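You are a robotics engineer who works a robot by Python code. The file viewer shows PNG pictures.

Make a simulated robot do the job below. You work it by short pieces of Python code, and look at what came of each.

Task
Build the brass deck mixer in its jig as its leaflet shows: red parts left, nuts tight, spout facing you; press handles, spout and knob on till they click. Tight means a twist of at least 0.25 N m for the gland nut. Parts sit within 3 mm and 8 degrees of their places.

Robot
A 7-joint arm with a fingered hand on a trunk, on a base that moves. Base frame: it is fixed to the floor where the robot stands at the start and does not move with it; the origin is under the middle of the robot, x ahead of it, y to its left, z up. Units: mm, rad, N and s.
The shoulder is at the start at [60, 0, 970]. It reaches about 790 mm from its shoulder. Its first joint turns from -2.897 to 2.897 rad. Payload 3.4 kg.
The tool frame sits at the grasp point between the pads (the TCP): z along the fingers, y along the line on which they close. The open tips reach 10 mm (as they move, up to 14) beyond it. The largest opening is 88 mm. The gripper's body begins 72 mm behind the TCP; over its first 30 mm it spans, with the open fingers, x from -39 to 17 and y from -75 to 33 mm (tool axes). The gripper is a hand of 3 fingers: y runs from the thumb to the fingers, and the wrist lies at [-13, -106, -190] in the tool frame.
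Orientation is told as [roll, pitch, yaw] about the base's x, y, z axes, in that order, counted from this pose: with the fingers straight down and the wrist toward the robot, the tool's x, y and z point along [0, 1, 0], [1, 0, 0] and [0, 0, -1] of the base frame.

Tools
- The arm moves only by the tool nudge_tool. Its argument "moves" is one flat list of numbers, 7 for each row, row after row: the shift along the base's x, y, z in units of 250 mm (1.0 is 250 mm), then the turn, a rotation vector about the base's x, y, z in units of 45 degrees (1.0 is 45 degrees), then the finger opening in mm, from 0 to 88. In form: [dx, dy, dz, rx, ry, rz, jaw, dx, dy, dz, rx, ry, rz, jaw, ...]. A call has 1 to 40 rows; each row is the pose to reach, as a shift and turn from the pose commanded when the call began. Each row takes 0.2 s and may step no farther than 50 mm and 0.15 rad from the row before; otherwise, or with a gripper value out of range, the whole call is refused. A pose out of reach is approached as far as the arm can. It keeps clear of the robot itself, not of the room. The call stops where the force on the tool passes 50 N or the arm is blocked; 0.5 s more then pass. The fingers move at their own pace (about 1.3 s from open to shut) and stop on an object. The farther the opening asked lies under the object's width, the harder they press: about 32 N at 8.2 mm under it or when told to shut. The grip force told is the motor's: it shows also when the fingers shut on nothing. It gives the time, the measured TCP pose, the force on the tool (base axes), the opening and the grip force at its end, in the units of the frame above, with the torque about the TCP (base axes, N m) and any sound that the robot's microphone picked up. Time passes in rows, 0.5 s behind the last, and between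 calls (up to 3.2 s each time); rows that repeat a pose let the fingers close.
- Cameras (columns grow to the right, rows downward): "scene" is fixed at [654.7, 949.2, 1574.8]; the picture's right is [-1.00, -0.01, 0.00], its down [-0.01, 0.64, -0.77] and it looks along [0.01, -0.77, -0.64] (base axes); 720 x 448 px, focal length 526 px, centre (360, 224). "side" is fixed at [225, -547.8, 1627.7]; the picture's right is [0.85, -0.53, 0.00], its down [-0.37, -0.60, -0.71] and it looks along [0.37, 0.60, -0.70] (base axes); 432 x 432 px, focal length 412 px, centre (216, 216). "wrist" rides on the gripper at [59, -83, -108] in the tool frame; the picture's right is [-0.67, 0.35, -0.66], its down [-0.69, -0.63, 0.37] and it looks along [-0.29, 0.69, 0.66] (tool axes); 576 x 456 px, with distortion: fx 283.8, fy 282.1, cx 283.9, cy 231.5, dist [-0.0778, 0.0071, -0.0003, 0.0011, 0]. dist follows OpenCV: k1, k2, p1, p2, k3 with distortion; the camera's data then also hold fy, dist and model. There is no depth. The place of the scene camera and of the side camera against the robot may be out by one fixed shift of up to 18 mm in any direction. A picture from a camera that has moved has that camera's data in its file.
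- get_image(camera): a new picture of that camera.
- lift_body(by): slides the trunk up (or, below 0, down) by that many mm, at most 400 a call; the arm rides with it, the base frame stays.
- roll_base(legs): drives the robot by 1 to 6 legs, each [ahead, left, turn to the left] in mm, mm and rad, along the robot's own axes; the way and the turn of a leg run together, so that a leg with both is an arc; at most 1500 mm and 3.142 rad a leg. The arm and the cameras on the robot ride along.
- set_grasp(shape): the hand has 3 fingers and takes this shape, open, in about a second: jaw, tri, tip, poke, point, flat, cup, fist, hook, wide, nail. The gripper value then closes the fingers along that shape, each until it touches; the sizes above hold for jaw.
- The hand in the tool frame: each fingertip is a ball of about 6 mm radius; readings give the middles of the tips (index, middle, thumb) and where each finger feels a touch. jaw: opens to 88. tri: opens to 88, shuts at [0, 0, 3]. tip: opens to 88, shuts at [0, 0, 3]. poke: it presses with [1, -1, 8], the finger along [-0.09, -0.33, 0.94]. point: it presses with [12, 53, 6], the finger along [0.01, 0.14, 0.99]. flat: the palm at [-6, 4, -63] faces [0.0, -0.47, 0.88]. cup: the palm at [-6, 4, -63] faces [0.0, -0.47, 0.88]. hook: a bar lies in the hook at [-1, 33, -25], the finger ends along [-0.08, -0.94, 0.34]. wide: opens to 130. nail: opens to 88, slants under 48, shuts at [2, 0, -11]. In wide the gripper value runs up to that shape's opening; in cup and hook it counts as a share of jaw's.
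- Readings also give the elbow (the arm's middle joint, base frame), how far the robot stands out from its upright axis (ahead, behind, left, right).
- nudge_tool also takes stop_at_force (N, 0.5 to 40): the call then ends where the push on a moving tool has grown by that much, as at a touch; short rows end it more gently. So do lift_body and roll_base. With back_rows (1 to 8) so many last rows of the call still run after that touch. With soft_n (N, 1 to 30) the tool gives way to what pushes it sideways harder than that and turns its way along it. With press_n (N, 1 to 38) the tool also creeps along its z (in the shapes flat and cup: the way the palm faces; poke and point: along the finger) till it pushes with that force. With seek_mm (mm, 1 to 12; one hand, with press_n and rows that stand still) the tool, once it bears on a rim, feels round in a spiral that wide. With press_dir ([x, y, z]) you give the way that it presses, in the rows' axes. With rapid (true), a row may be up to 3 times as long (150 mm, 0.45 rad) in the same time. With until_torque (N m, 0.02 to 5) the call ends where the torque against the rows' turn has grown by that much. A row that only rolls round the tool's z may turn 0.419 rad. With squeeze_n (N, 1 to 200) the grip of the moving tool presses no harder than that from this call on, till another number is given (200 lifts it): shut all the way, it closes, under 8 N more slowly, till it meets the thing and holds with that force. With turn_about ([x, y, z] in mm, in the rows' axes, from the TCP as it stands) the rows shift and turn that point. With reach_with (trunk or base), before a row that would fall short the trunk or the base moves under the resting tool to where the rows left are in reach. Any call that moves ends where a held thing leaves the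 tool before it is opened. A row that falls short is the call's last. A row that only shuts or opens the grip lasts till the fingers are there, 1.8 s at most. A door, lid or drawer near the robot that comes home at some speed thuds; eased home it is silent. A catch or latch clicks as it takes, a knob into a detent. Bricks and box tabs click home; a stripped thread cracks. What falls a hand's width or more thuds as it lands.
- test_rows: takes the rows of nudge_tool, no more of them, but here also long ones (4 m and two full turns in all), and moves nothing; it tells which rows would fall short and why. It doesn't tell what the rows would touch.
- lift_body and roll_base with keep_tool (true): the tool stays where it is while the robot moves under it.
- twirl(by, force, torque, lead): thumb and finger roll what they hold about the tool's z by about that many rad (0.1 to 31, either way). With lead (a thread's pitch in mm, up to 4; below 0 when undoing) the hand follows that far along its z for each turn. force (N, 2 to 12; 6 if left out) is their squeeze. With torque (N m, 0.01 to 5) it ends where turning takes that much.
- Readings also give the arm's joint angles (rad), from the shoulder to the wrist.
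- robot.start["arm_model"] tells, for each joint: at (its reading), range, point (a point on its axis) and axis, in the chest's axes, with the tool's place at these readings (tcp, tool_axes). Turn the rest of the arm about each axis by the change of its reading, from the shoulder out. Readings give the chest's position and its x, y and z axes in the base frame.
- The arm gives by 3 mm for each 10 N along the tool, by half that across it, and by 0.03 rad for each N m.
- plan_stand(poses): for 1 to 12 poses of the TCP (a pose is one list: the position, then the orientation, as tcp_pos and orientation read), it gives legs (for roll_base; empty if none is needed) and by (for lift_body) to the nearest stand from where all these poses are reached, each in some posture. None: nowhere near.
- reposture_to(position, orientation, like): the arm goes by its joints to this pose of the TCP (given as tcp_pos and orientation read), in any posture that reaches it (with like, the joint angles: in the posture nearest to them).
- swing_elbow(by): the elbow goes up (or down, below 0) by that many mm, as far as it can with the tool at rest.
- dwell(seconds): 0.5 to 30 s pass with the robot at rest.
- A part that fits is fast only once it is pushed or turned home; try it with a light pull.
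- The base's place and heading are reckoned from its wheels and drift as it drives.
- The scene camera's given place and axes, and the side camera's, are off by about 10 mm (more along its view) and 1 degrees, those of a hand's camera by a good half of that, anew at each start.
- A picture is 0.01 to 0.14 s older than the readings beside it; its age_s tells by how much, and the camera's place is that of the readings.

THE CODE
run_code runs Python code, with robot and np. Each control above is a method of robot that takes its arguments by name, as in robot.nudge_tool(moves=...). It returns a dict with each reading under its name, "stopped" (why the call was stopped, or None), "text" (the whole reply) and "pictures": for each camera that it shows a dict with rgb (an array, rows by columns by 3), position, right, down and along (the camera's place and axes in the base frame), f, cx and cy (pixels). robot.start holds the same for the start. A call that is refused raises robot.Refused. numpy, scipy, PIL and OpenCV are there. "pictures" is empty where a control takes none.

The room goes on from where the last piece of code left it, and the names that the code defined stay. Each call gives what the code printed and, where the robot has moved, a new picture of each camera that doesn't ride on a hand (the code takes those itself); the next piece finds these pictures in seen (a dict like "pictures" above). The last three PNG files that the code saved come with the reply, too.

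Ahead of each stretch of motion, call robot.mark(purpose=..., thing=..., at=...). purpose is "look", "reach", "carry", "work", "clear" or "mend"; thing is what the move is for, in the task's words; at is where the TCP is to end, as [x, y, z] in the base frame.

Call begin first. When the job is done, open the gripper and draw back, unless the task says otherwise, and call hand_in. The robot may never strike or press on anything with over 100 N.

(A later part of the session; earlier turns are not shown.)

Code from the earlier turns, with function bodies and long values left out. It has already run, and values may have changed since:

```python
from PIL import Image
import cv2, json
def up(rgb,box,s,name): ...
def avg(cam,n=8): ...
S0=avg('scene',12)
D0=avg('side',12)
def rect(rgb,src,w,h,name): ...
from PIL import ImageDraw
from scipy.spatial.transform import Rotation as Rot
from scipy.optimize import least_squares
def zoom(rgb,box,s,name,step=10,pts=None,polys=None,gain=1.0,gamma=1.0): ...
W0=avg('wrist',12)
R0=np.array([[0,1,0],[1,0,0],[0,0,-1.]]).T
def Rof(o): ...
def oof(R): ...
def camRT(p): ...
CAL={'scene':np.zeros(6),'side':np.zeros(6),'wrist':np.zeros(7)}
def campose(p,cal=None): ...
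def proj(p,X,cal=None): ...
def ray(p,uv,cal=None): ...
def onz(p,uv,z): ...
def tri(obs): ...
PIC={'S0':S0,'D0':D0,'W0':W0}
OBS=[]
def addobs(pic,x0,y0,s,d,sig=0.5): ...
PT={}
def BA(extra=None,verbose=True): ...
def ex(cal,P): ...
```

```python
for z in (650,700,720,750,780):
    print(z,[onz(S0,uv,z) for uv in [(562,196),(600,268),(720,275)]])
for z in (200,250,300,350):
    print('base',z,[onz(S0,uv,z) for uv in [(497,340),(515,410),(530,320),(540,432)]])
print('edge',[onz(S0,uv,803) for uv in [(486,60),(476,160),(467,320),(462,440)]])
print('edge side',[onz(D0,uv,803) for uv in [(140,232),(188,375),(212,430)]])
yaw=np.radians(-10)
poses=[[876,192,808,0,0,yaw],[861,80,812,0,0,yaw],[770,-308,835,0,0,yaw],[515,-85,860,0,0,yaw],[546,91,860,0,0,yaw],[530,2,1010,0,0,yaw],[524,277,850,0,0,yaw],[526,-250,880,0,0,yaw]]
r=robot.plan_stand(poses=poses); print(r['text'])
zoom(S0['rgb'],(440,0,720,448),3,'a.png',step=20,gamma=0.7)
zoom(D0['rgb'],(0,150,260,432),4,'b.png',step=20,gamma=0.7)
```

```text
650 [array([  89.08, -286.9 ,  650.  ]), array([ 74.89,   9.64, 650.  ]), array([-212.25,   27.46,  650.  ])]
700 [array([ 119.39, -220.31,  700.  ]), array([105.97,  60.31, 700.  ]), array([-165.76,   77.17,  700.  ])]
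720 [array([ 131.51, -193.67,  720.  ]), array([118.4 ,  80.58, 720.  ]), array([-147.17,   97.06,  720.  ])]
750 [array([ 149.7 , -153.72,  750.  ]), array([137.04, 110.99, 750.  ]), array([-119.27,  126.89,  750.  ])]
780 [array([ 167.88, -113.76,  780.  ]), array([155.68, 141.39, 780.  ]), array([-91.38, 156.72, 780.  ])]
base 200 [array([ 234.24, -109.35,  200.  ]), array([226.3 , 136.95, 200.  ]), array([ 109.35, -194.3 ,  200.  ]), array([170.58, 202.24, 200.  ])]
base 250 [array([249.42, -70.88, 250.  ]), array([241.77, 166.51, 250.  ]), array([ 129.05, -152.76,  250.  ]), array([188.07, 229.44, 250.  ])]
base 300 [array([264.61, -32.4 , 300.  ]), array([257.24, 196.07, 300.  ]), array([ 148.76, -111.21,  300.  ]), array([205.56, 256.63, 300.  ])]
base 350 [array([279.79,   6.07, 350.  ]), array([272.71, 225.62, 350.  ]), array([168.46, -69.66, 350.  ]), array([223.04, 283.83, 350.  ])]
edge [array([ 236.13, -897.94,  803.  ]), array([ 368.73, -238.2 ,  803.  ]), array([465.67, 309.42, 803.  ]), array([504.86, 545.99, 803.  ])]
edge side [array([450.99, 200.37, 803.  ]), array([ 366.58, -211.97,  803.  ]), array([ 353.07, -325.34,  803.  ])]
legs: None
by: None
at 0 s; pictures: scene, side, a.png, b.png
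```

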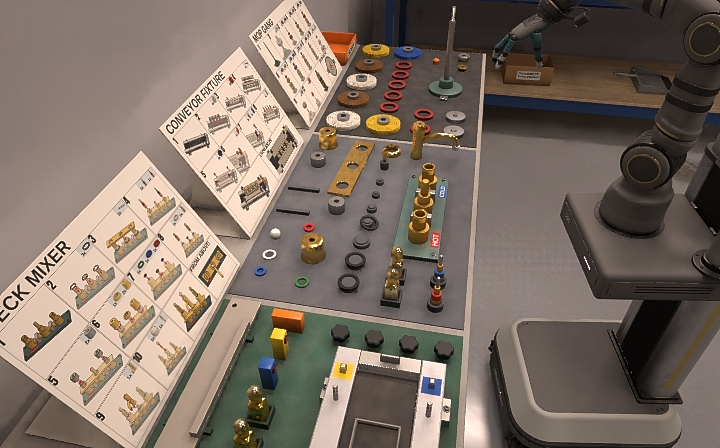

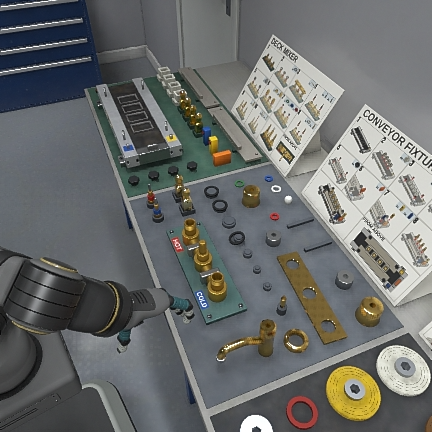

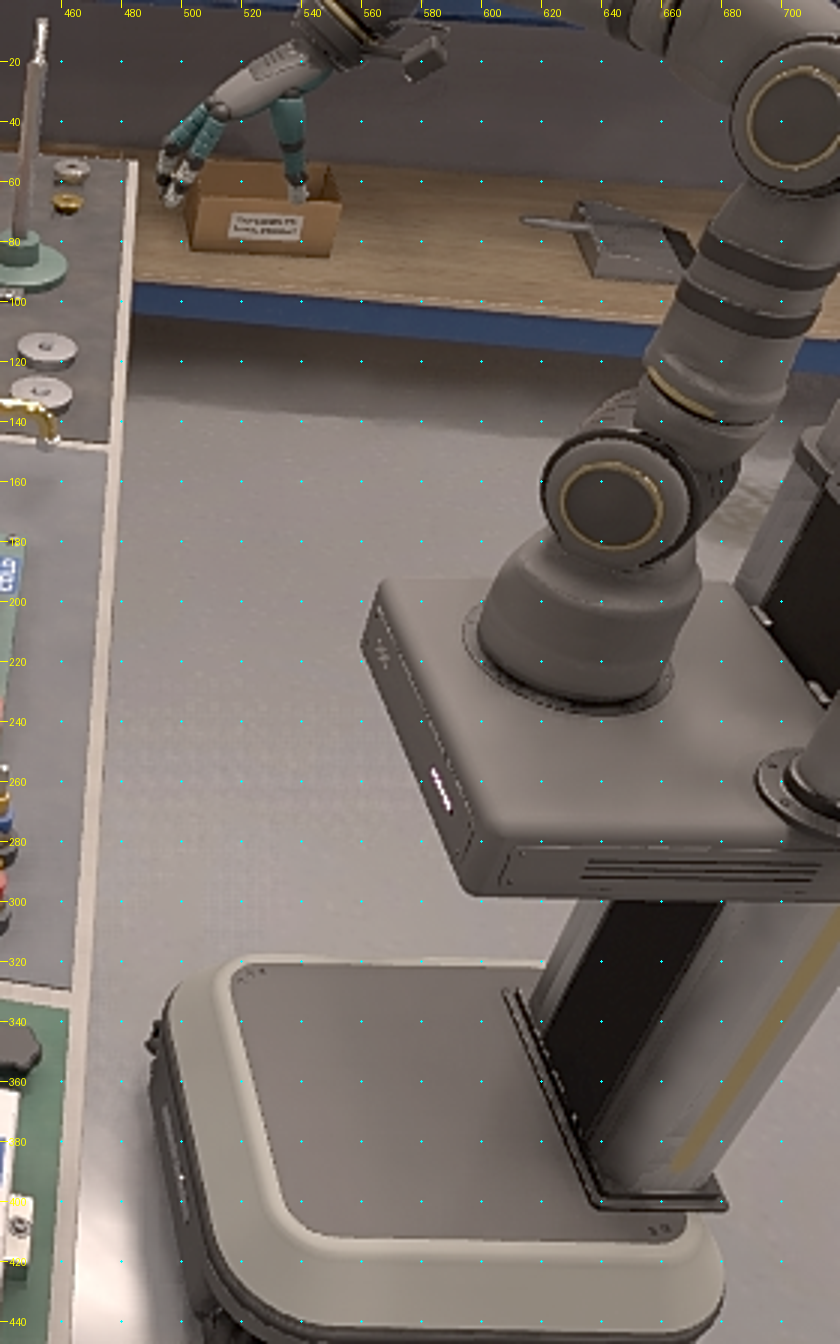

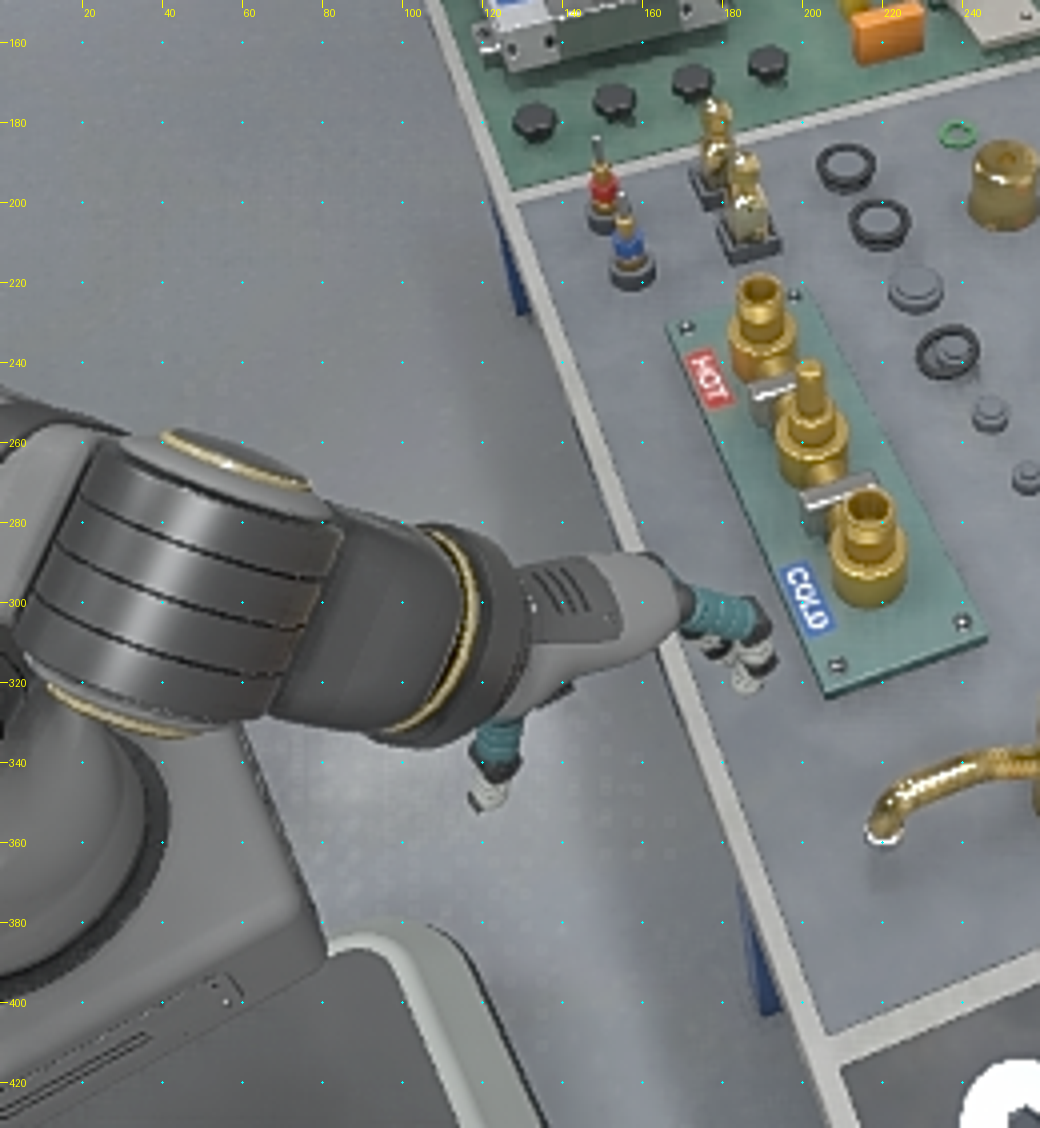

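```python
print('legs',onz(D0,(191,403),0),onz(D0,(128,228),0),onz(W0,(33,272),0))
print('leg tri',tri([(D0,(191,401)),(W0,(32,270))]))
AM=robot.start['arm_model']
Aq=np.array(AM['at']);Ar=np.array(AM['range']);Ap=np.array(AM['point']);Aa=np.array(AM['axis']);Aa/=np.linalg.norm(Aa,axis=1)[:,None]
At=np.array(AM['tcp']);AR=np.array(AM['tool_axes']).T
def fk(q,full=False):
    R=np.eye(3);t=np.zeros(3);ps=[];axs=[]
    for i in range(7):
        p=R@Ap[i]+t;a=R@Aa[i];ps.append(p);axs.append(a)
        Q=Rot.from_rotvec(a*(q[i]-Aq[i])).as_matrix()
        R=Q@R;t=Q@(t-p)+p
    if full: return R@At+t,R@AR,np.array(ps),np.array(axs)
    return R@At+t,R@AR
def ik(pos,R,q0,it=100,mid=0.0):
    q=np.array(q0,float)
    for i in range(it):
        p,Rc,ps,ax=fk(q,True)
        e=np.concatenate([(pos-p)/300,Rot.from_matrix(R@Rc.T).as_rotvec()])
        if np.linalg.norm(e)<1e-4 : break
        J=np.vstack([(np.cross(ax,p-ps)/300).T,ax.T])
        dq=J.T@np.linalg.solve(J@J.T+1e-3*np.eye(6),e)
        dq*=min(1,0.3/np.abs(dq).max())
        q=np.clip(q+dq,Ar[:,0],Ar[:,1])
    return q,np.linalg.norm(e[:3])*300,np.linalg.norm(e[3:])
q0=np.array(robot.start['joint angles'])
print(fk(np.zeros(7),True))
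for P in poses:
    print(P[:3],robot.plan_stand(poses=[P])['text'].replace('\n',' '))
print(robot.plan_stand(poses=poses[1:])['text'])
print(robot.plan_stand(poses=poses[2:])['text'])
```

```text
legs [462.09  23.21   0.  ] [ 631.81 1007.61   -0.  ] [465.85  17.7    0.  ]
leg tri [462.05  19.34  29.41]
(array([ 90.91,  12.24, 786.63]), array([[-0. , -0.8,  0.6],
       [ 1. , -0. , -0. ],
       [ 0. ,  0.6,  0.8]]), array([[  60.6 ,   -0.2 , -153.2 ],
       [  60.68,   -0.21,    0.3 ],
       [  60.8 ,   -0.24,   78.44],
       [  95.1 ,   -0.29,  260.63],
       [  60.9 ,   -0.29,  360.11],
       [  61.06,   -0.34,  571.35],
       [  61.12,   -0.41,  641.27]]), array([[-0.,  0., -1.],
       [-0.,  1.,  0.],
       [ 0., -0.,  1.],
       [-0.,  1.,  0.],
       [ 0., -0.,  1.],
       [-0.,  1.,  0.],
       [ 0., -0.,  1.]]))
[876, 192, 808] legs: [[300.0, 300.0, 0.0]] by: -100.0
[861, 80, 812] legs: [[300.0, 300.0, 0.0]] by: 100.0
[770, -308, 835] legs: [[150.0, -225.0, 0.0]] by: 0.0
[515, -85, 860] legs: [] by: 0.0
[546, 91, 860] legs: [] by: 0.0
[530, 2, 1010] legs: [] by: 0.0
[524, 277, 850] legs: [] by: 0.0
[526, -250, 880] legs: [] by: 0.0
legs: None
by: None
legs: [[150.0, -75.0, 0.0]]
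by: -100.0
at 0 s; pictures: scene, side
```

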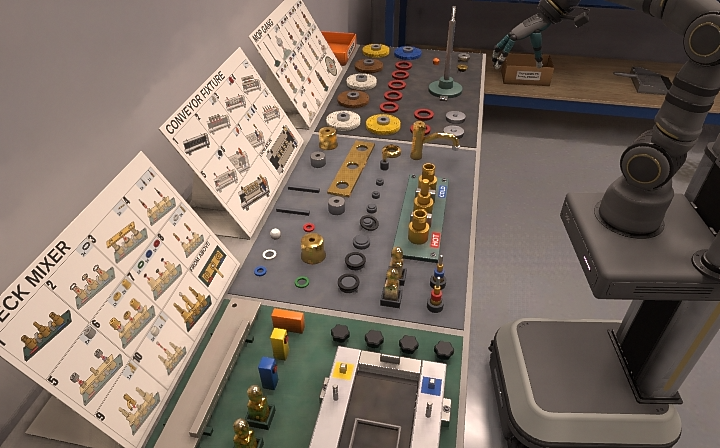

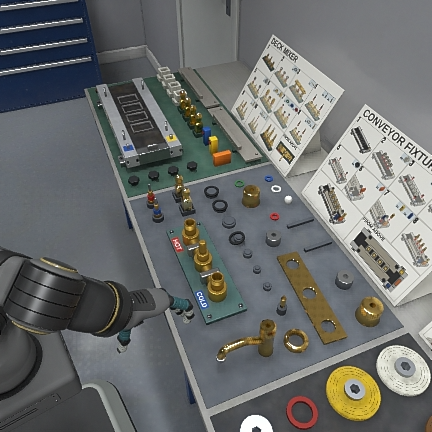

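```python
zoom(W0['rgb'],(0,130,110,290),7,'a.png',gamma=0.7)
zoom(D0['rgb'],(160,340,230,420),12,'b.png',gamma=0.6)
for z in (50,100,150,200): print(z,onz(S0,(490,360),z),onz(S0,(488,345),z),onz(S0,(505,425),z))
yawB=np.arctan2(*(PT['hot']-PT['cold'])[[0,1]])*-1; print(np.degrees(yawB))
nB=np.array([np.cos(yawB),np.sin(yawB),0]);tB=np.array([-np.sin(yawB),np.cos(yawB),0])
for n in PT: print(n,round(PT[n]@nB,1),round(PT[n]@tB,1),round(PT[n][2],1))
```

```text
50 [ 227.87 -139.09   50.  ] [ 224.43 -202.2    50.  ] [221.27 100.06  50.  ]
100 [ 241.77 -103.42  100.  ] [ 238.45 -164.47  100.  ] [235.38 127.92 100.  ]
150 [255.68 -67.74 150.  ] [ 252.46 -126.73  150.  ] [249.5  155.79 150.  ]
200 [269.58 -32.07 200.  ] [266.48 -89.   200.  ] [263.62 183.66 200.  ]
-10.122651839671587
blue 829.2 342.9 807.9
cartB 467.6 304.6 882.1
cartR 467.6 364.8 882.7
cold 522.0 6.4 884.2
collar 633.9 -162.2 812.2
green 736.8 355.4 807.3
h1 553.1 365.7 877.7
h2 553.4 305.8 877.8
hot 522.0 185.7 884.2
knob 833.5 230.6 812.9
mid 521.8 95.2 904.9
nutA 815.9 -70.8 830.2
nutB 722.3 111.6 830.3
ph1 729.3 20.7 811.0
ph2 722.3 -69.2 810.9
ph3 715.7 -158.7 811.1
red 768.5 189.5 807.9
scb 558.8 -42.4 817.4
scf 483.0 -42.3 817.6
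seal1 642.1 345.0 816.3
seal2 641.9 280.6 816.1
seal3 636.8 152.5 812.4
shA 812.8 -167.6 849.4
shB 736.3 273.2 849.5
shf 484.2 234.5 817.5
spout 562.6 -154.4 905.8
white 827.3 291.5 807.5
at 0 s; pictures: a.png, b.png
```

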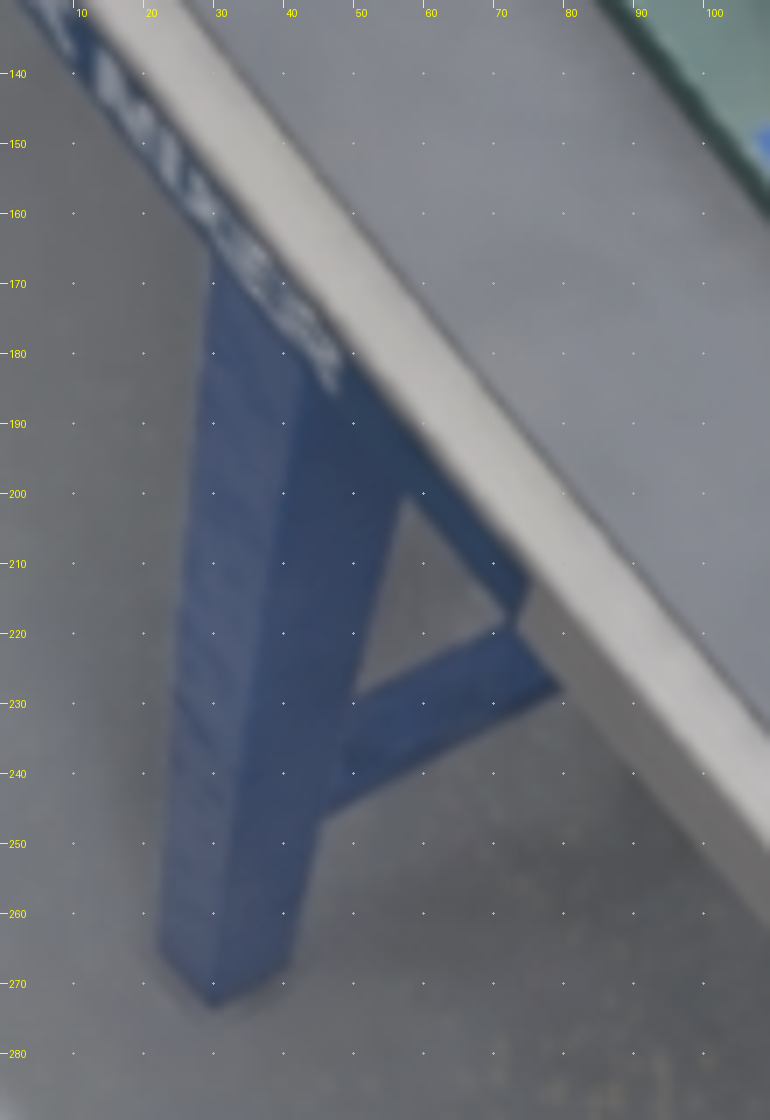

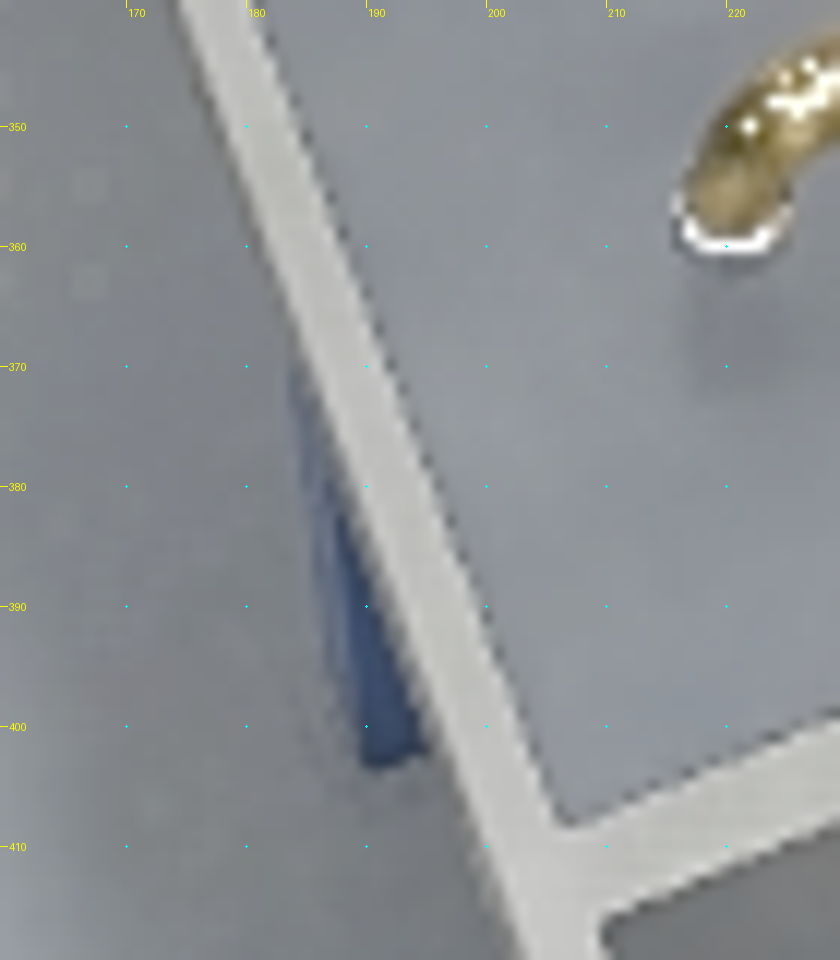

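```python
def nt(P): P=np.asarray(P); return np.array([P@nB,P@tB,P[2]])
def B(n,t,z): return n*nB+t*tB+np.array([0,0,z])
for uv in [(22,266),(30,273),(41,268)]: print(nt(onz(W0,uv,0)))
print(nt(onz(D0,(189.5,403.5),0)), nt(tri([(D0,(189.5,403.5)),(W0,(30,273))])))
print('edge',[nt(onz(S0,uv,803)) for uv in [(476,160),(467,320)]])
def evalstand(n,t,dz,lst):
    out=[]
    c=B(n,t,968.7+dz); Rc=Rot.from_euler('z',yawB).as_matrix()
    for name,P,y in lst:
        pos=Rc.T@(P-c); R=Rc.T@Rof([0,0,yawB+np.radians(y)])
        w=pos+R@np.array([-13,-106,-190.])
        out.append('%s:%d'%(name,np.linalg.norm(w-np.array([60.7,0,0]))))
    print(n,t,dz,' '.join(out))
lst=[('blue',PT['blue'],20),('blueUp',PT['blue']+[0,0,60],20),('knob',PT['knob'],10),('shA',PT['shA']+[0,0,-15],-25),('shAup',PT['shA']+[0,0,50],-25),('nutA',PT['nutA'],-15),('midlow',B(522,95,852),0),('hotlow',B(522,185,852),0),('coldlow',B(522,6,852),0),('midhi',B(522,95,1000),0),('cartB',B(467,305,850),0),('cartB',B(467,305,850),40)]
for n in (140,160,175):
    for dz in (0,-60,-100): evalstand(n,105,dz,lst)
```

```text
[442.7  134.48   0.  ]
[446.96 101.47   0.  ]
[481.29  97.3    0.  ]
[444.89 104.48   0.  ] [443.65  97.53  18.79]
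edge [array([ 404.86, -169.68,  803.  ]), array([404.04, 386.45, 803.  ])]
140 105 0 blue:566 blueUp:572 knob:540 shA:566 shAup:576 nutA:536 midlow:228 hotlow:237 coldlow:253 midhi:309 cartB:256 cartB:239
140 105 -60 blue:572 blueUp:585 knob:547 shA:575 shAup:592 nutA:545 midlow:254 hotlow:261 coldlow:276 midhi:354 cartB:279 cartB:263
140 105 -100 blue:580 blueUp:596 knob:555 shA:585 shAup:605 nutA:555 midlow:277 hotlow:284 coldlow:298 midhi:387 cartB:300 cartB:285
160 105 0 blue:547 blueUp:554 knob:520 shA:548 shAup:559 nutA:517 midlow:209 hotlow:219 coldlow:236 midhi:296 cartB:244 cartB:223
160 105 -60 blue:554 blueUp:567 knob:527 shA:558 shAup:575 nutA:527 midlow:237 hotlow:245 coldlow:261 midhi:343 cartB:268 cartB:249
160 105 -100 blue:562 blueUp:578 knob:536 shA:567 shAup:588 nutA:537 midlow:262 hotlow:269 coldlow:284 midhi:376 cartB:289 cartB:272
175 105 0 blue:533 blueUp:540 knob:505 shA:535 shAup:545 nutA:503 midlow:195 hotlow:205 coldlow:224 midhi:286 cartB:236 cartB:212
175 105 -60 blue:540 blueUp:553 knob:513 shA:544 shAup:562 nutA:513 midlow:225 hotlow:234 coldlow:250 midhi:334 cartB:260 cartB:239
175 105 -100 blue:548 blueUp:565 knob:522 shA:554 shAup:576 nutA:523 midlow:251 hotlow:258 coldlow:274 midhi:369 cartB:282 cartB:263
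at 0 s; pictures: none, as the robot has not moved
```

```python
def circ(c,r,n=48,axis=None):
    a=np.linspace(0,2*np.pi,n+1)
    if axis is None: e1,e2=np.array([1.,0,0]),np.array([0,1.,0])
    else:
        axis=np.array(axis,float)/np.linalg.norm(axis); e1=np.cross(axis,[0.3,0.9,0.1]); e1/=np.linalg.norm(e1); e2=np.cross(axis,e1)
    return np.asarray(c)+r*(np.cos(a)[:,None]*e1+np.sin(a)[:,None]*e2)
def ball(p,c,r): return proj(p,circ(c,r,axis=np.asarray(c)-campose(p)[1]))
def tips(r):
    R=Rof(r['orientation']); return np.array(r['tcp_pos'])+np.array(r['fingertips'])@R.T
def cat(ims,name,cols=None):
    cols=cols or len(ims); w=max(i.width for i in ims); h=max(i.height for i in ims)
    o=Image.new('RGB',(w*cols,h*((len(ims)+cols-1)//cols)))
    for k,i in enumerate(ims): o.paste(i,((k%cols)*w,(k//cols)*h))
    o.save(name)
T=tips(robot.start)
cat([zoom(S0['rgb'],(485,35,550,80),10,None,polys=[ball(S0,t,6) for t in T]),zoom(D0['rgb'],(110,295,200,360),7,None,polys=[ball(D0,t,6) for t in T]),
 zoom(W0['rgb'],(270,180,350,250),7,None,polys=[ball(W0,t,6) for t in T]),zoom(W0['rgb'],(195,330,290,405),7,None,polys=[ball(W0,t,6) for t in T])],'a.png',2)
def cyl(p,xy,prof): return [proj(p,circ([xy[0],xy[1],z],r)) for r,z in prof]
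def show3(xy,prof,zc,half,pics=('S0','D0','W0'),px=520,extra=None):
    ims=[]
    for k in pics:
        p=PIC[k] if isinstance(k,str) else k; c=proj(p,[xy[0],xy[1],zc]); d=np.linalg.norm(campose(p)[1]-[xy[0],xy[1],zc]); h=int(half*p['f']/d*1.1)+1; s=max(1,int(px/(2*h)))
        ims.append(zoom(p['rgb'],(int(c[0])-h,int(c[1])-h,int(c[0])+h,int(c[1])+h),s,None,polys=cyl(p,xy,prof)+([proj(p,e) for e in extra] if extra else []),step=0,gamma=0.8))
    return ims
ims=show3(PT['cold'],[(10,884),(13,884),(13,852),(20,852),(20,817)],850,55)+show3(PT['mid'],[(7.5,905),(7.5,868),(13,868),(13,852),(20,852)],860,55)
cat(ims,'b.png',3)
ims=show3(PT['seal2'],[(20,817),(14,817),(20,813),(17,805)],812,32)+show3(PT['seal3'],[(20,813),(14,813)],812,32)
cat(ims,'c.png',3)
```

```text
at 0 s; pictures: a.png, b.png, c.png
```

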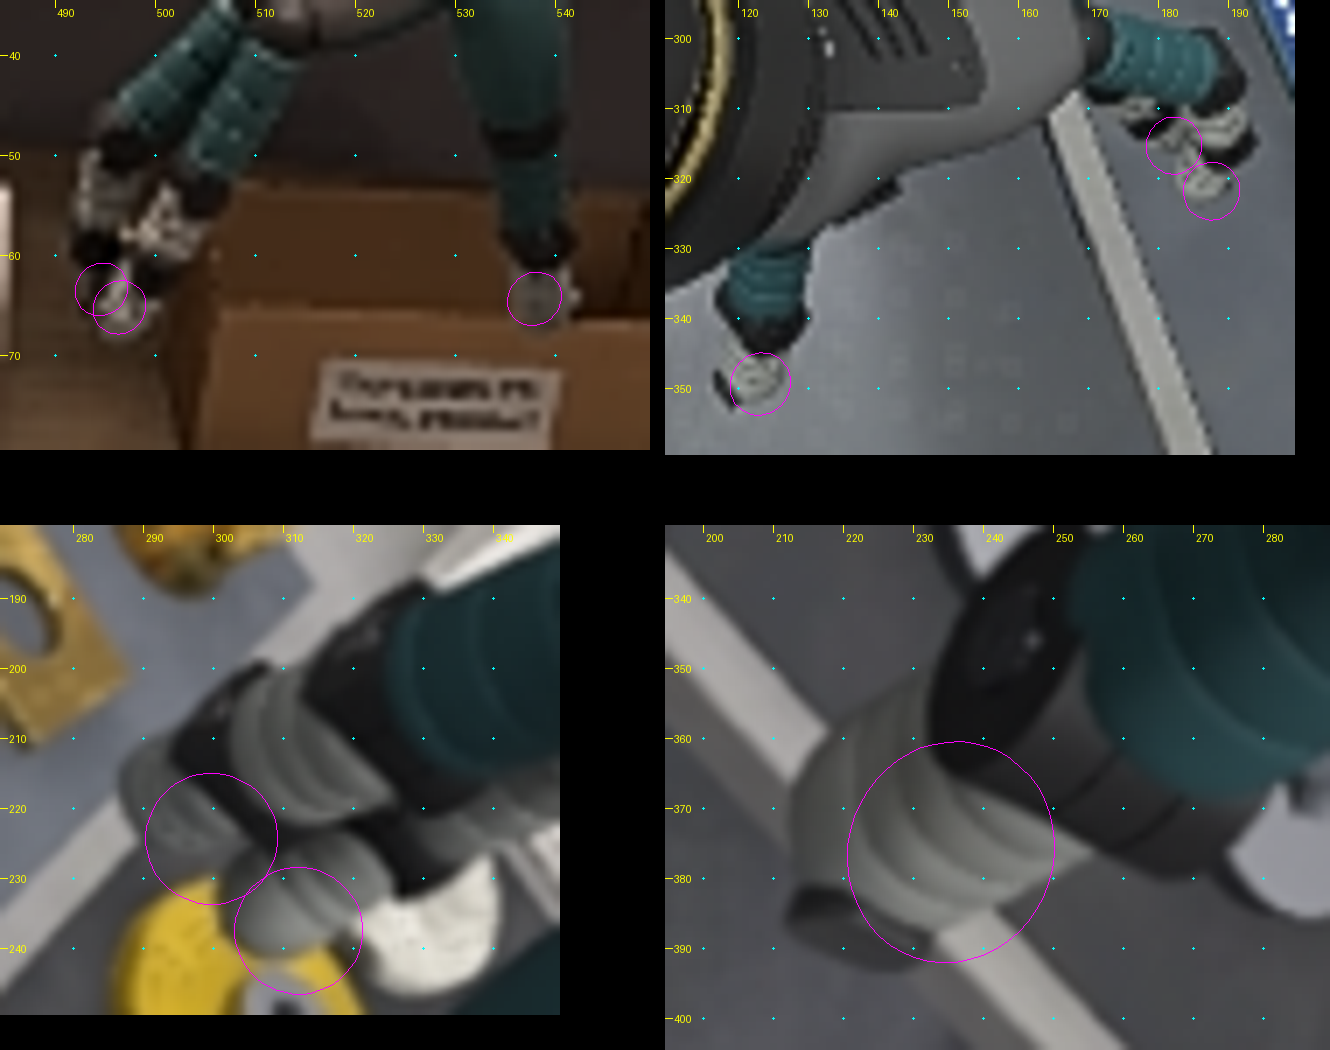

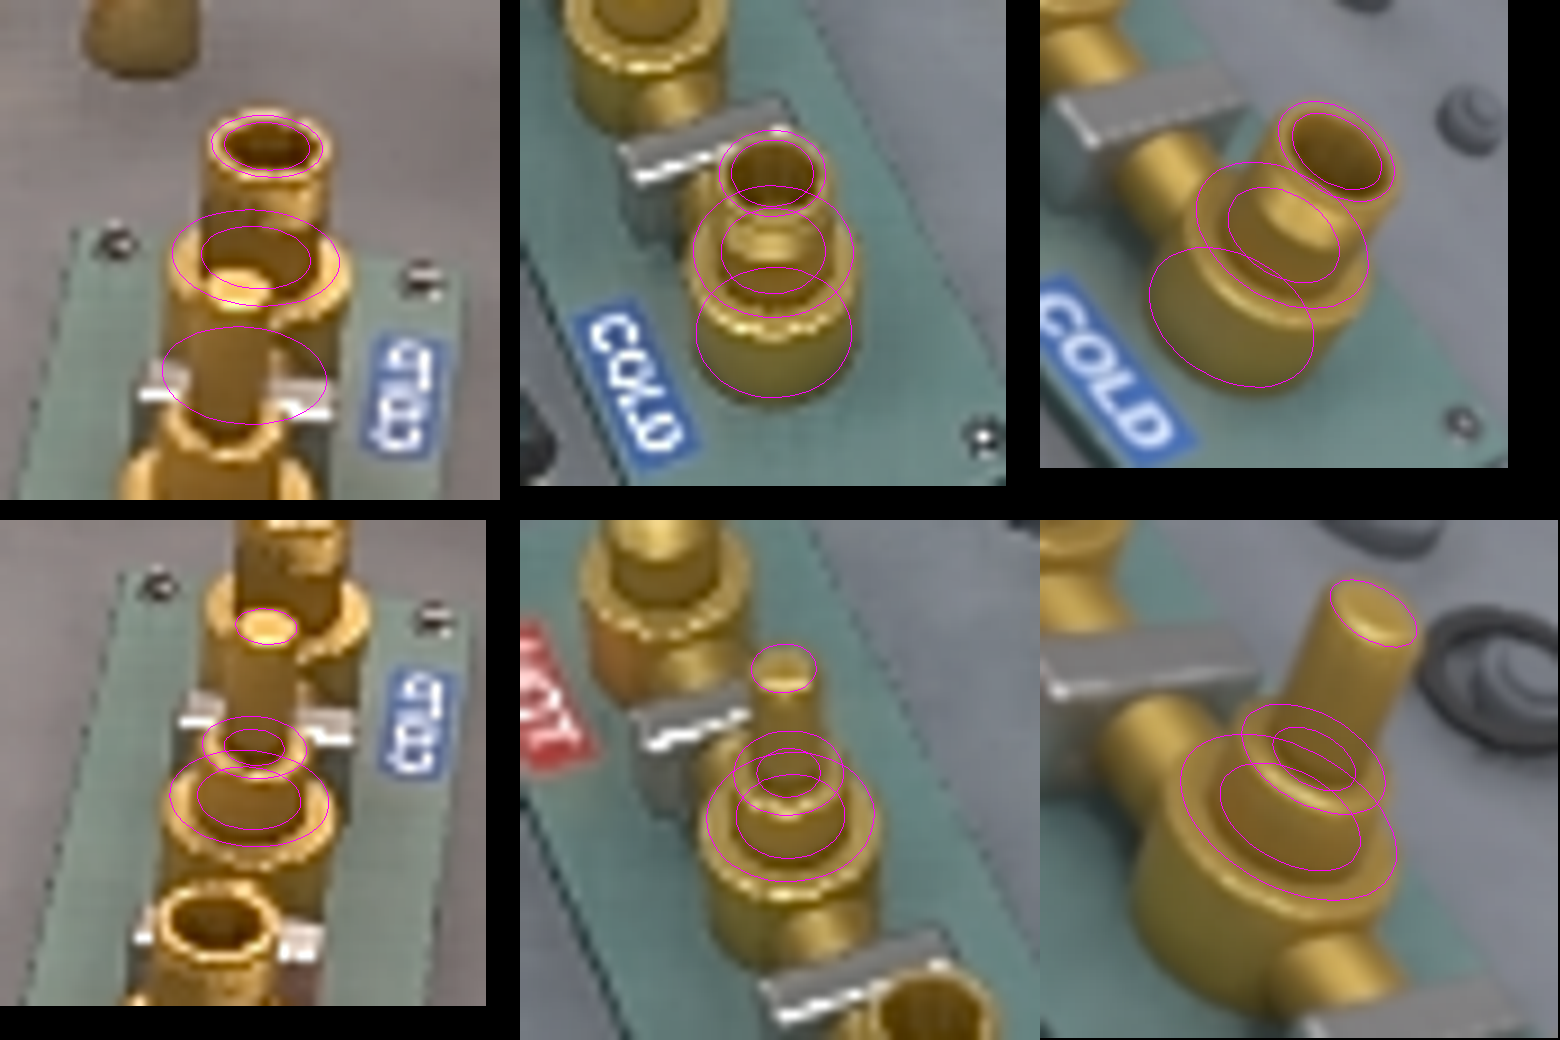

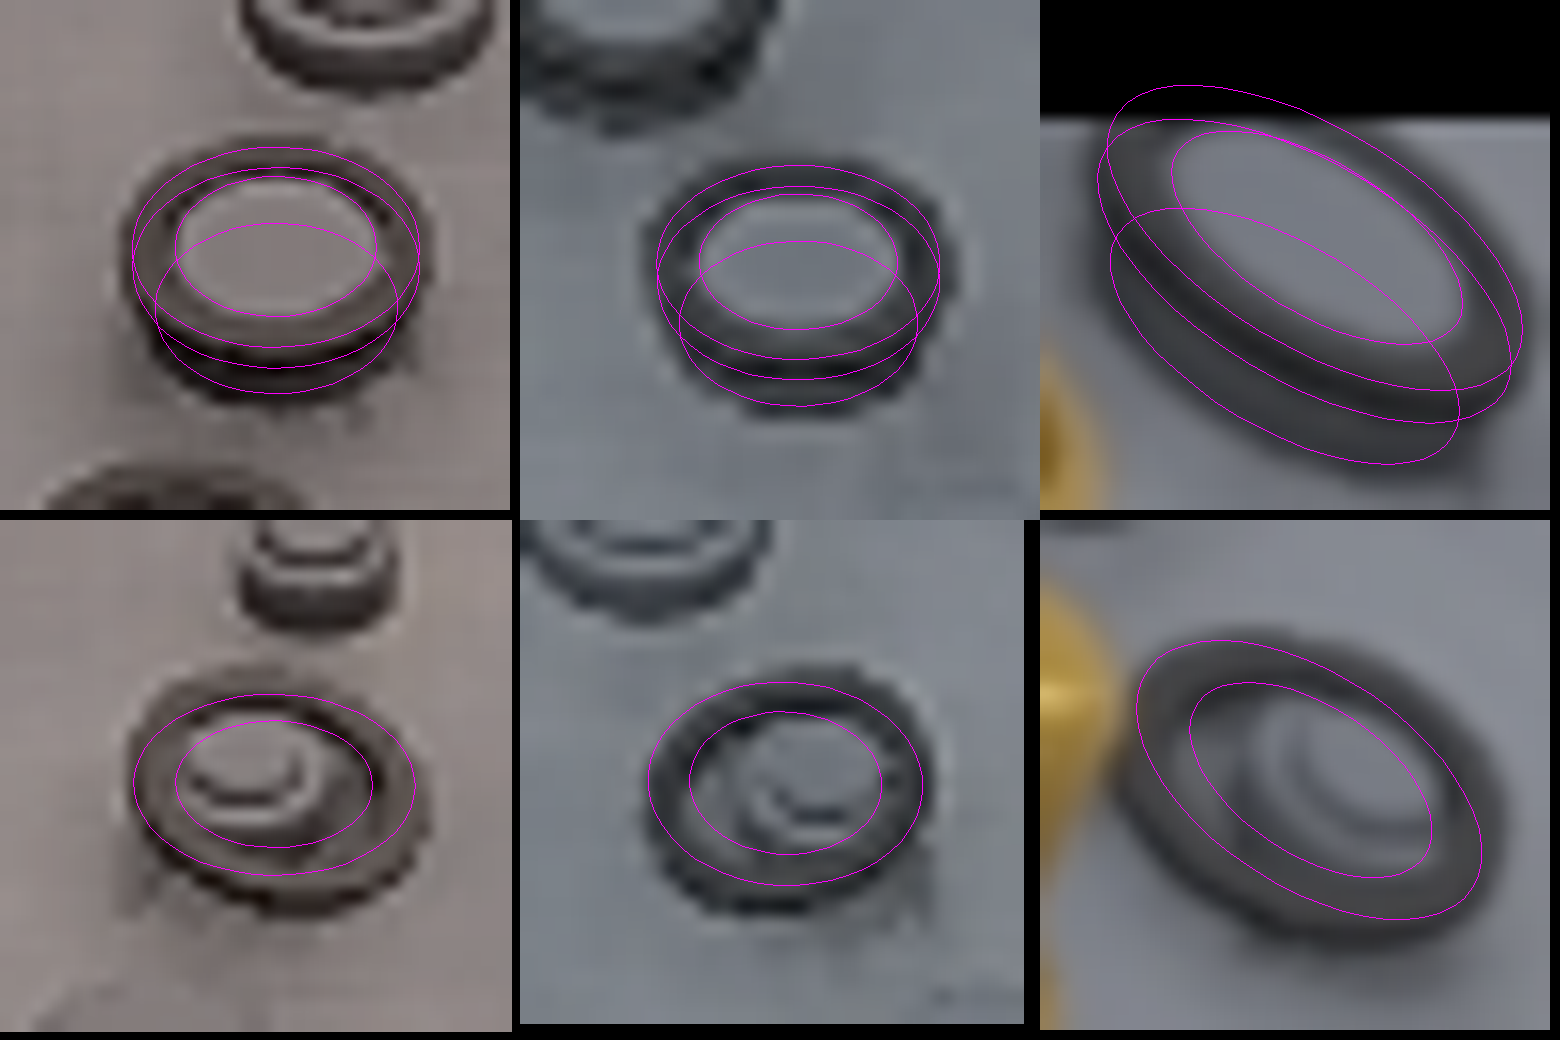

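```python
def rowsfor(p0,R0_,lst):
    out=[]
    for p,R,j in lst:
        out+=list((np.asarray(p)-p0)/250)+list(Rot.from_matrix(R@R0_.T).as_rotvec()/(np.pi/4))+[j]
    return [float(x) for x in out]
def Ry(deg): return Rof([0,0,yawB+np.radians(deg)])
p0=np.array(robot.start['tcp_pos']);Rs=Rof(robot.start['orientation'])
key=[('seal1',B(642,345,816),20),('up',B(642,345,920),20),('hot',B(522,185,920),20),('hotlow',B(522,185,851),20),('mid',B(522,95,930),20),('midlow',B(522,95,851),20),('up',B(522,95,930),0),('plate',B(722,-69,810),-4),('up',B(722,-69,930),0),('up',B(522,95,930),0),('platelow',B(522,95,856),0),('up',B(522,95,950),0),('cartB',B(467,305,930),20),('cartB',B(467,305,855),20),('up',B(467,305,950),20),('nutA',B(816,-71,880),-15),('nutA',B(816,-71,820),-15),('shAup',B(813,-168,880),-25),('shA',B(813,-168,835),-25),('up',B(750,-100,930),-20),('blueup',B(829,343,860),20),('blue',B(829,343,808),20),('blueup',B(829,343,860),20),('hi',B(522,95,1020),20)]
for sx,dz in ((174,0),(174,-50),(174,-90),(160,-60)):
    sh=np.array([sx,65,dz])
    r=robot.test_rows(moves=rowsfor(p0,Rs,[(P-sh,Ry(y),60) for _,P,y in key]))
    print(sx,dz,r['text'])
```

```text
Traceback (most recent call last):
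  File "code10", line 12, in <module>
    r=robot.test_rows(moves=rowsfor(p0,Rs,[(P-sh,Ry(y),60) for _,P,y in key]))
Refused: row 24 goes too far
at 0 s; pictures: scene, side
```

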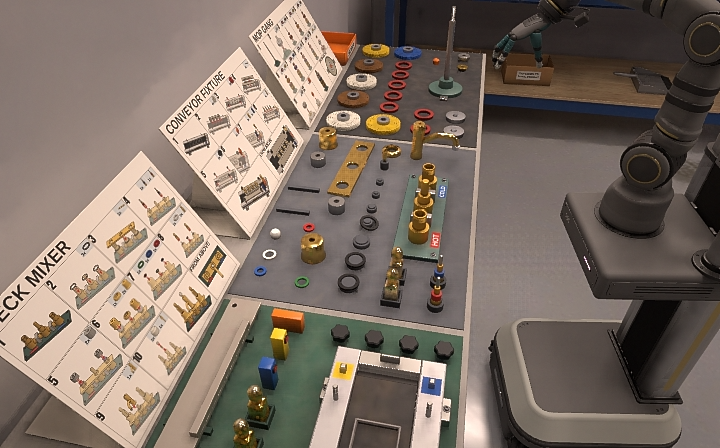

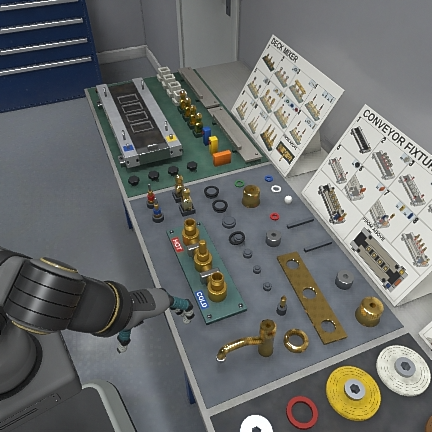

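```python
for sx,dz in ((174,0),(174,-50),(174,-90),(160,-60)):
    sh=np.array([sx,65,dz])
    for part in (key[:15],key[14:]):
        r=robot.test_rows(moves=rowsfor(p0,Rs,[(P-sh,Ry(y),60) for _,P,y in part]))
        print(sx,dz,r['text'])
```

```text
174 0 would fall short: row 4, 6, 11, 14 (row 4: joint 4 at its end (1 is at the shoulder); short by 25.0 mm and 0.0 rad; another posture of the arm reaches the last pose; with reach_with the robot looks for a place from which the rows are in reach)
fingertips at the last pose, as now bent (base frame): [[388.0, 167.0, 948.0], [391.0, 153.0, 947.0], [291.0, 145.0, 949.0]]
174 0 every row is in reach
fingertips at the last pose, as now bent (base frame): [[405.0, -50.0, 1018.0], [409.0, -63.0, 1017.0], [308.0, -72.0, 1019.0]]
174 -50 every row is in reach
fingertips at the last pose, as now bent (base frame): [[388.0, 167.0, 998.0], [391.0, 153.0, 997.0], [291.0, 145.0, 999.0]]
174 -50 every row is in reach
fingertips at the last pose, as now bent (base frame): [[405.0, -50.0, 1068.0], [409.0, -63.0, 1067.0], [308.0, -72.0, 1069.0]]
174 -90 every row is in reach
fingertips at the last pose, as now bent (base frame): [[388.0, 167.0, 1038.0], [391.0, 153.0, 1037.0], [291.0, 145.0, 1039.0]]
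174 -90 would fall short: row 4 (row 4: the arm is stretched; short by 9.0 mm and 0.017 rad; another posture of the arm reaches the last pose; with reach_with the robot looks for a place from which the rows are in reach)
fingertips at the last pose, as now bent (base frame): [[405.0, -50.0, 1108.0], [409.0, -63.0, 1107.0], [308.0, -72.0, 1109.0]]
160 -60 every row is in reach
fingertips at the last pose, as now bent (base frame): [[402.0, 167.0, 1008.0], [405.0, 153.0, 1007.0], [305.0, 145.0, 1009.0]]
160 -60 would fall short: row 4, 7, 9 (row 4: the arm is stretched; short by 17.0 mm and 0.017 rad; another posture of the arm reaches the last pose; with reach_with the robot looks for a place from which the rows are in reach)
fingertips at the last pose, as now bent (base frame): [[419.0, -50.0, 1078.0], [423.0, -63.0, 1077.0], [322.0, -72.0, 1079.0]]
at 0 s; pictures: scene, side
```

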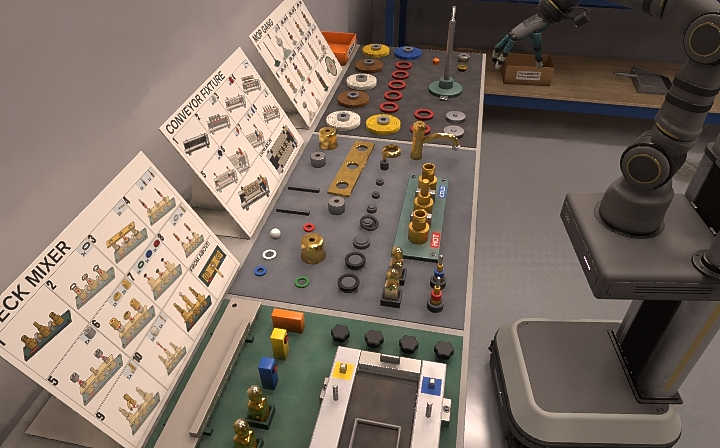

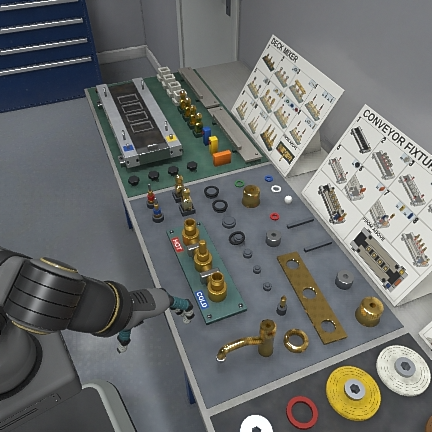

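```python
LOG=[]
def st(r,full=False):
    global LAST
    LAST=r; LOG.append(r['text'])
    s='t=%.1f pos=%s nt=%s ori=%s F=%s T=%s gap=%s ff=%s'%(r['time_s'],np.array(r['tcp_pos']),np.round(nt(r['tcp_pos'])[:2],1),np.round(np.degrees(r['orientation'])-[0,0,np.degrees(yawB)],1),r['wrist_force'],r['ft_torque'],r['finger_gap'],r['finger_force'])
    known=('time_s','tcp_pos','orientation','wrist_force','ft_torque','finger_gap','finger_force','shape','fingertips','joint angles','elbow','trunk travel','robot x, y','stands out','chest')
    oth=[l for l in r['text'].split('\n') if not l.startswith(known)]
    print(s,'tips',r['fingertips'],'|',' ; '.join(oth),'| stopped:',r['stopped'])
    if full: print(r['text'])
    return r
robot.mark(purpose='reach',thing='black seal (step up to the bench)',at=[484,-182,1010])
r=st(robot.roll_base(legs=[[174,60,0]]),True)
r=st(robot.lift_body(by=-60),True)
```

```text
t=1.6 pos=[ 487.7 -181.8 1069.9] nt=[512.1 -93.3] ori=[-0.1 -0.2 10.4] F=[0.3, -0.2, -0.4] T=[-0.01, -0.01, 0.02] gap=87.5 ff=0.1 tips [[4.6, 48.3, 1.8], [-8.7, 50.0, 3.1], [0.6, -49.4, 0.6]] |  | stopped: None
time_s: 1.6
tcp_pos: [487.7, -181.8, 1069.9]
orientation: [-0.001, -0.003, 0.004]
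wrist_force: [0.3, -0.2, -0.4]
ft_torque: [-0.01, -0.01, 0.02]
finger_gap: 87.5
finger_force: 0.1
shape: jaw
fingertips: [[4.6, 48.3, 1.8], [-8.7, 50.0, 3.1], [0.6, -49.4, 0.6]]
joint angles: [0.735, -0.208, -0.267, 1.791, 0.513, 1.22, -1.105]
elbow: [211.5, 68.8, 1230.1]
trunk travel left (down, up): [-443.0, 147.0]
robot x, y, heading: [178.4, 59.7, 0.005]
stands out: [374.0, 267.0, 265.0, 302.0]
chest position: [175.5, 60.7, 968.6]
chest axes: [[1.0, 0.003, 0.0013], [-0.003, 1.0, 0.0], [-0.0013, 0.0, 1.0]]
t=2.9 pos=[ 488.8 -180.2 1011.3] nt=[512.9 -91.5] ori=[-0.2 -0.2 10.2] F=[0.6, 1.0, -0.1] T=[0.02, 0.01, -0.01] gap=87.5 ff=0.0 tips [[4.6, 48.3, 1.8], [-8.7, 50.0, 3.1], [0.6, -49.4, 0.6]] |  | stopped: None
time_s: 2.9
tcp_pos: [488.8, -180.2, 1011.3]
orientation: [-0.003, -0.003, 0.002]
wrist_force: [0.6, 1.0, -0.1]
ft_torque: [0.02, 0.01, -0.01]
finger_gap: 87.5
finger_force: 0.0
shape: jaw
fingertips: [[4.6, 48.3, 1.8], [-8.7, 50.0, 3.1], [0.6, -49.4, 0.6]]
joint angles: [0.737, -0.208, -0.269, 1.787, 0.513, 1.223, -1.105]
elbow: [214.7, 67.2, 1168.8]
trunk travel left (down, up): [-383.0, 207.0]
robot x, y, heading: [178.2, 59.7, 0.005]
stands out: [374.0, 267.0, 265.0, 302.0]
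chest position: [174.8, 61.7, 909.5]
chest axes: [[1.0, 0.003, 0.0007], [-0.003, 1.0, -0.0003], [-0.0007, 0.0003, 1.0]]
at 3 s; pictures: scene, side
```

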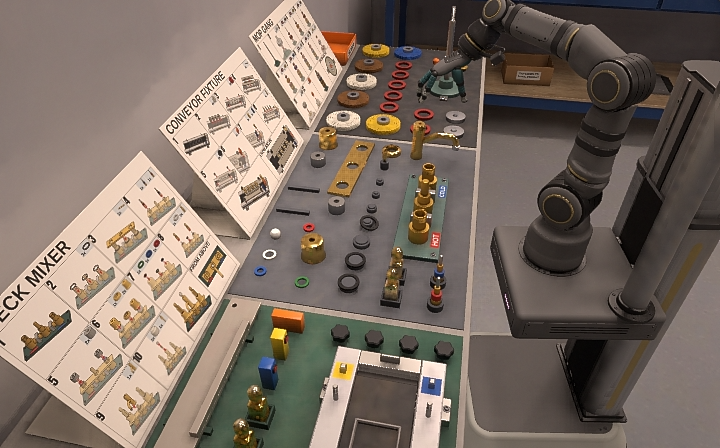

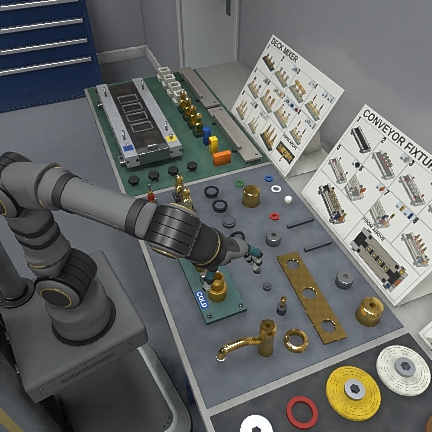

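```python
def snap(name,n=6,cam='wrist'):
    p=avg(cam,n); p['cam']=cam; p['tcp']=np.array(LAST['tcp_pos']); p['R']=Rof(LAST['orientation']); p['tips']=np.array(LAST['fingertips']); PIC[name]=p
    return p
W1=snap('W1',10)
print({k:v for k,v in W1.items() if k not in('rgb','flt')})
Rc,tc=camRT(W1); print((tc-W1['tcp'])@W1['R'], W1['R'].T@Rc)
Rc,tc=camRT(W0); print((tc-p0)@Rs, Rs.T@Rc)
def marks(p,names=None):
    out=[]
    R,t=campose(p)
    for n in (names or PT):
        if (PT[n]-t)@R[:,2]>20: out.append(tuple(proj(p,PT[n])))
    return out
zoom(W1['rgb'],(0,0,576,456),3,'a.png',step=20,pts=marks(W1))
```

```text
{'position': array([ 402.5, -120.5, 1118. ]), 'right': array([ 0.35, -0.67,  0.66]), 'down': array([-0.63, -0.69, -0.37]), 'along': array([ 0.7 , -0.28, -0.66]), 'f': 283.8, 'cx': 283.9, 'cy': 231.5, 'fy': 282.1, 'dist': array([-0.08,  0.01, -0.  ,  0.  ,  0.  ]), 'model': 'radial', 'age_s': 0.048, 'sd': np.float32(4.6339793), 'cam': 'wrist', 'tcp': array([ 488.8, -180.2, 1011.3]), 'R': array([[-0.,  1.,  0.],
       [ 1.,  0., -0.],
       [-0.,  0., -1.]]), 'tips': array([[  4.6,  48.3,   1.8],
       [ -8.7,  50. ,   3.1],
       [  0.6, -49.4,   0.6]])}
[  59.55  -85.86 -107.14] [[-0.67 -0.69 -0.28]
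 [ 0.35 -0.63  0.69]
 [-0.65  0.37  0.66]]
[  61.39  -84.05 -106.75] [[-0.67 -0.69 -0.29]
 [ 0.35 -0.63  0.69]
 [-0.66  0.37  0.66]]
at 3 s; pictures: a.png
```

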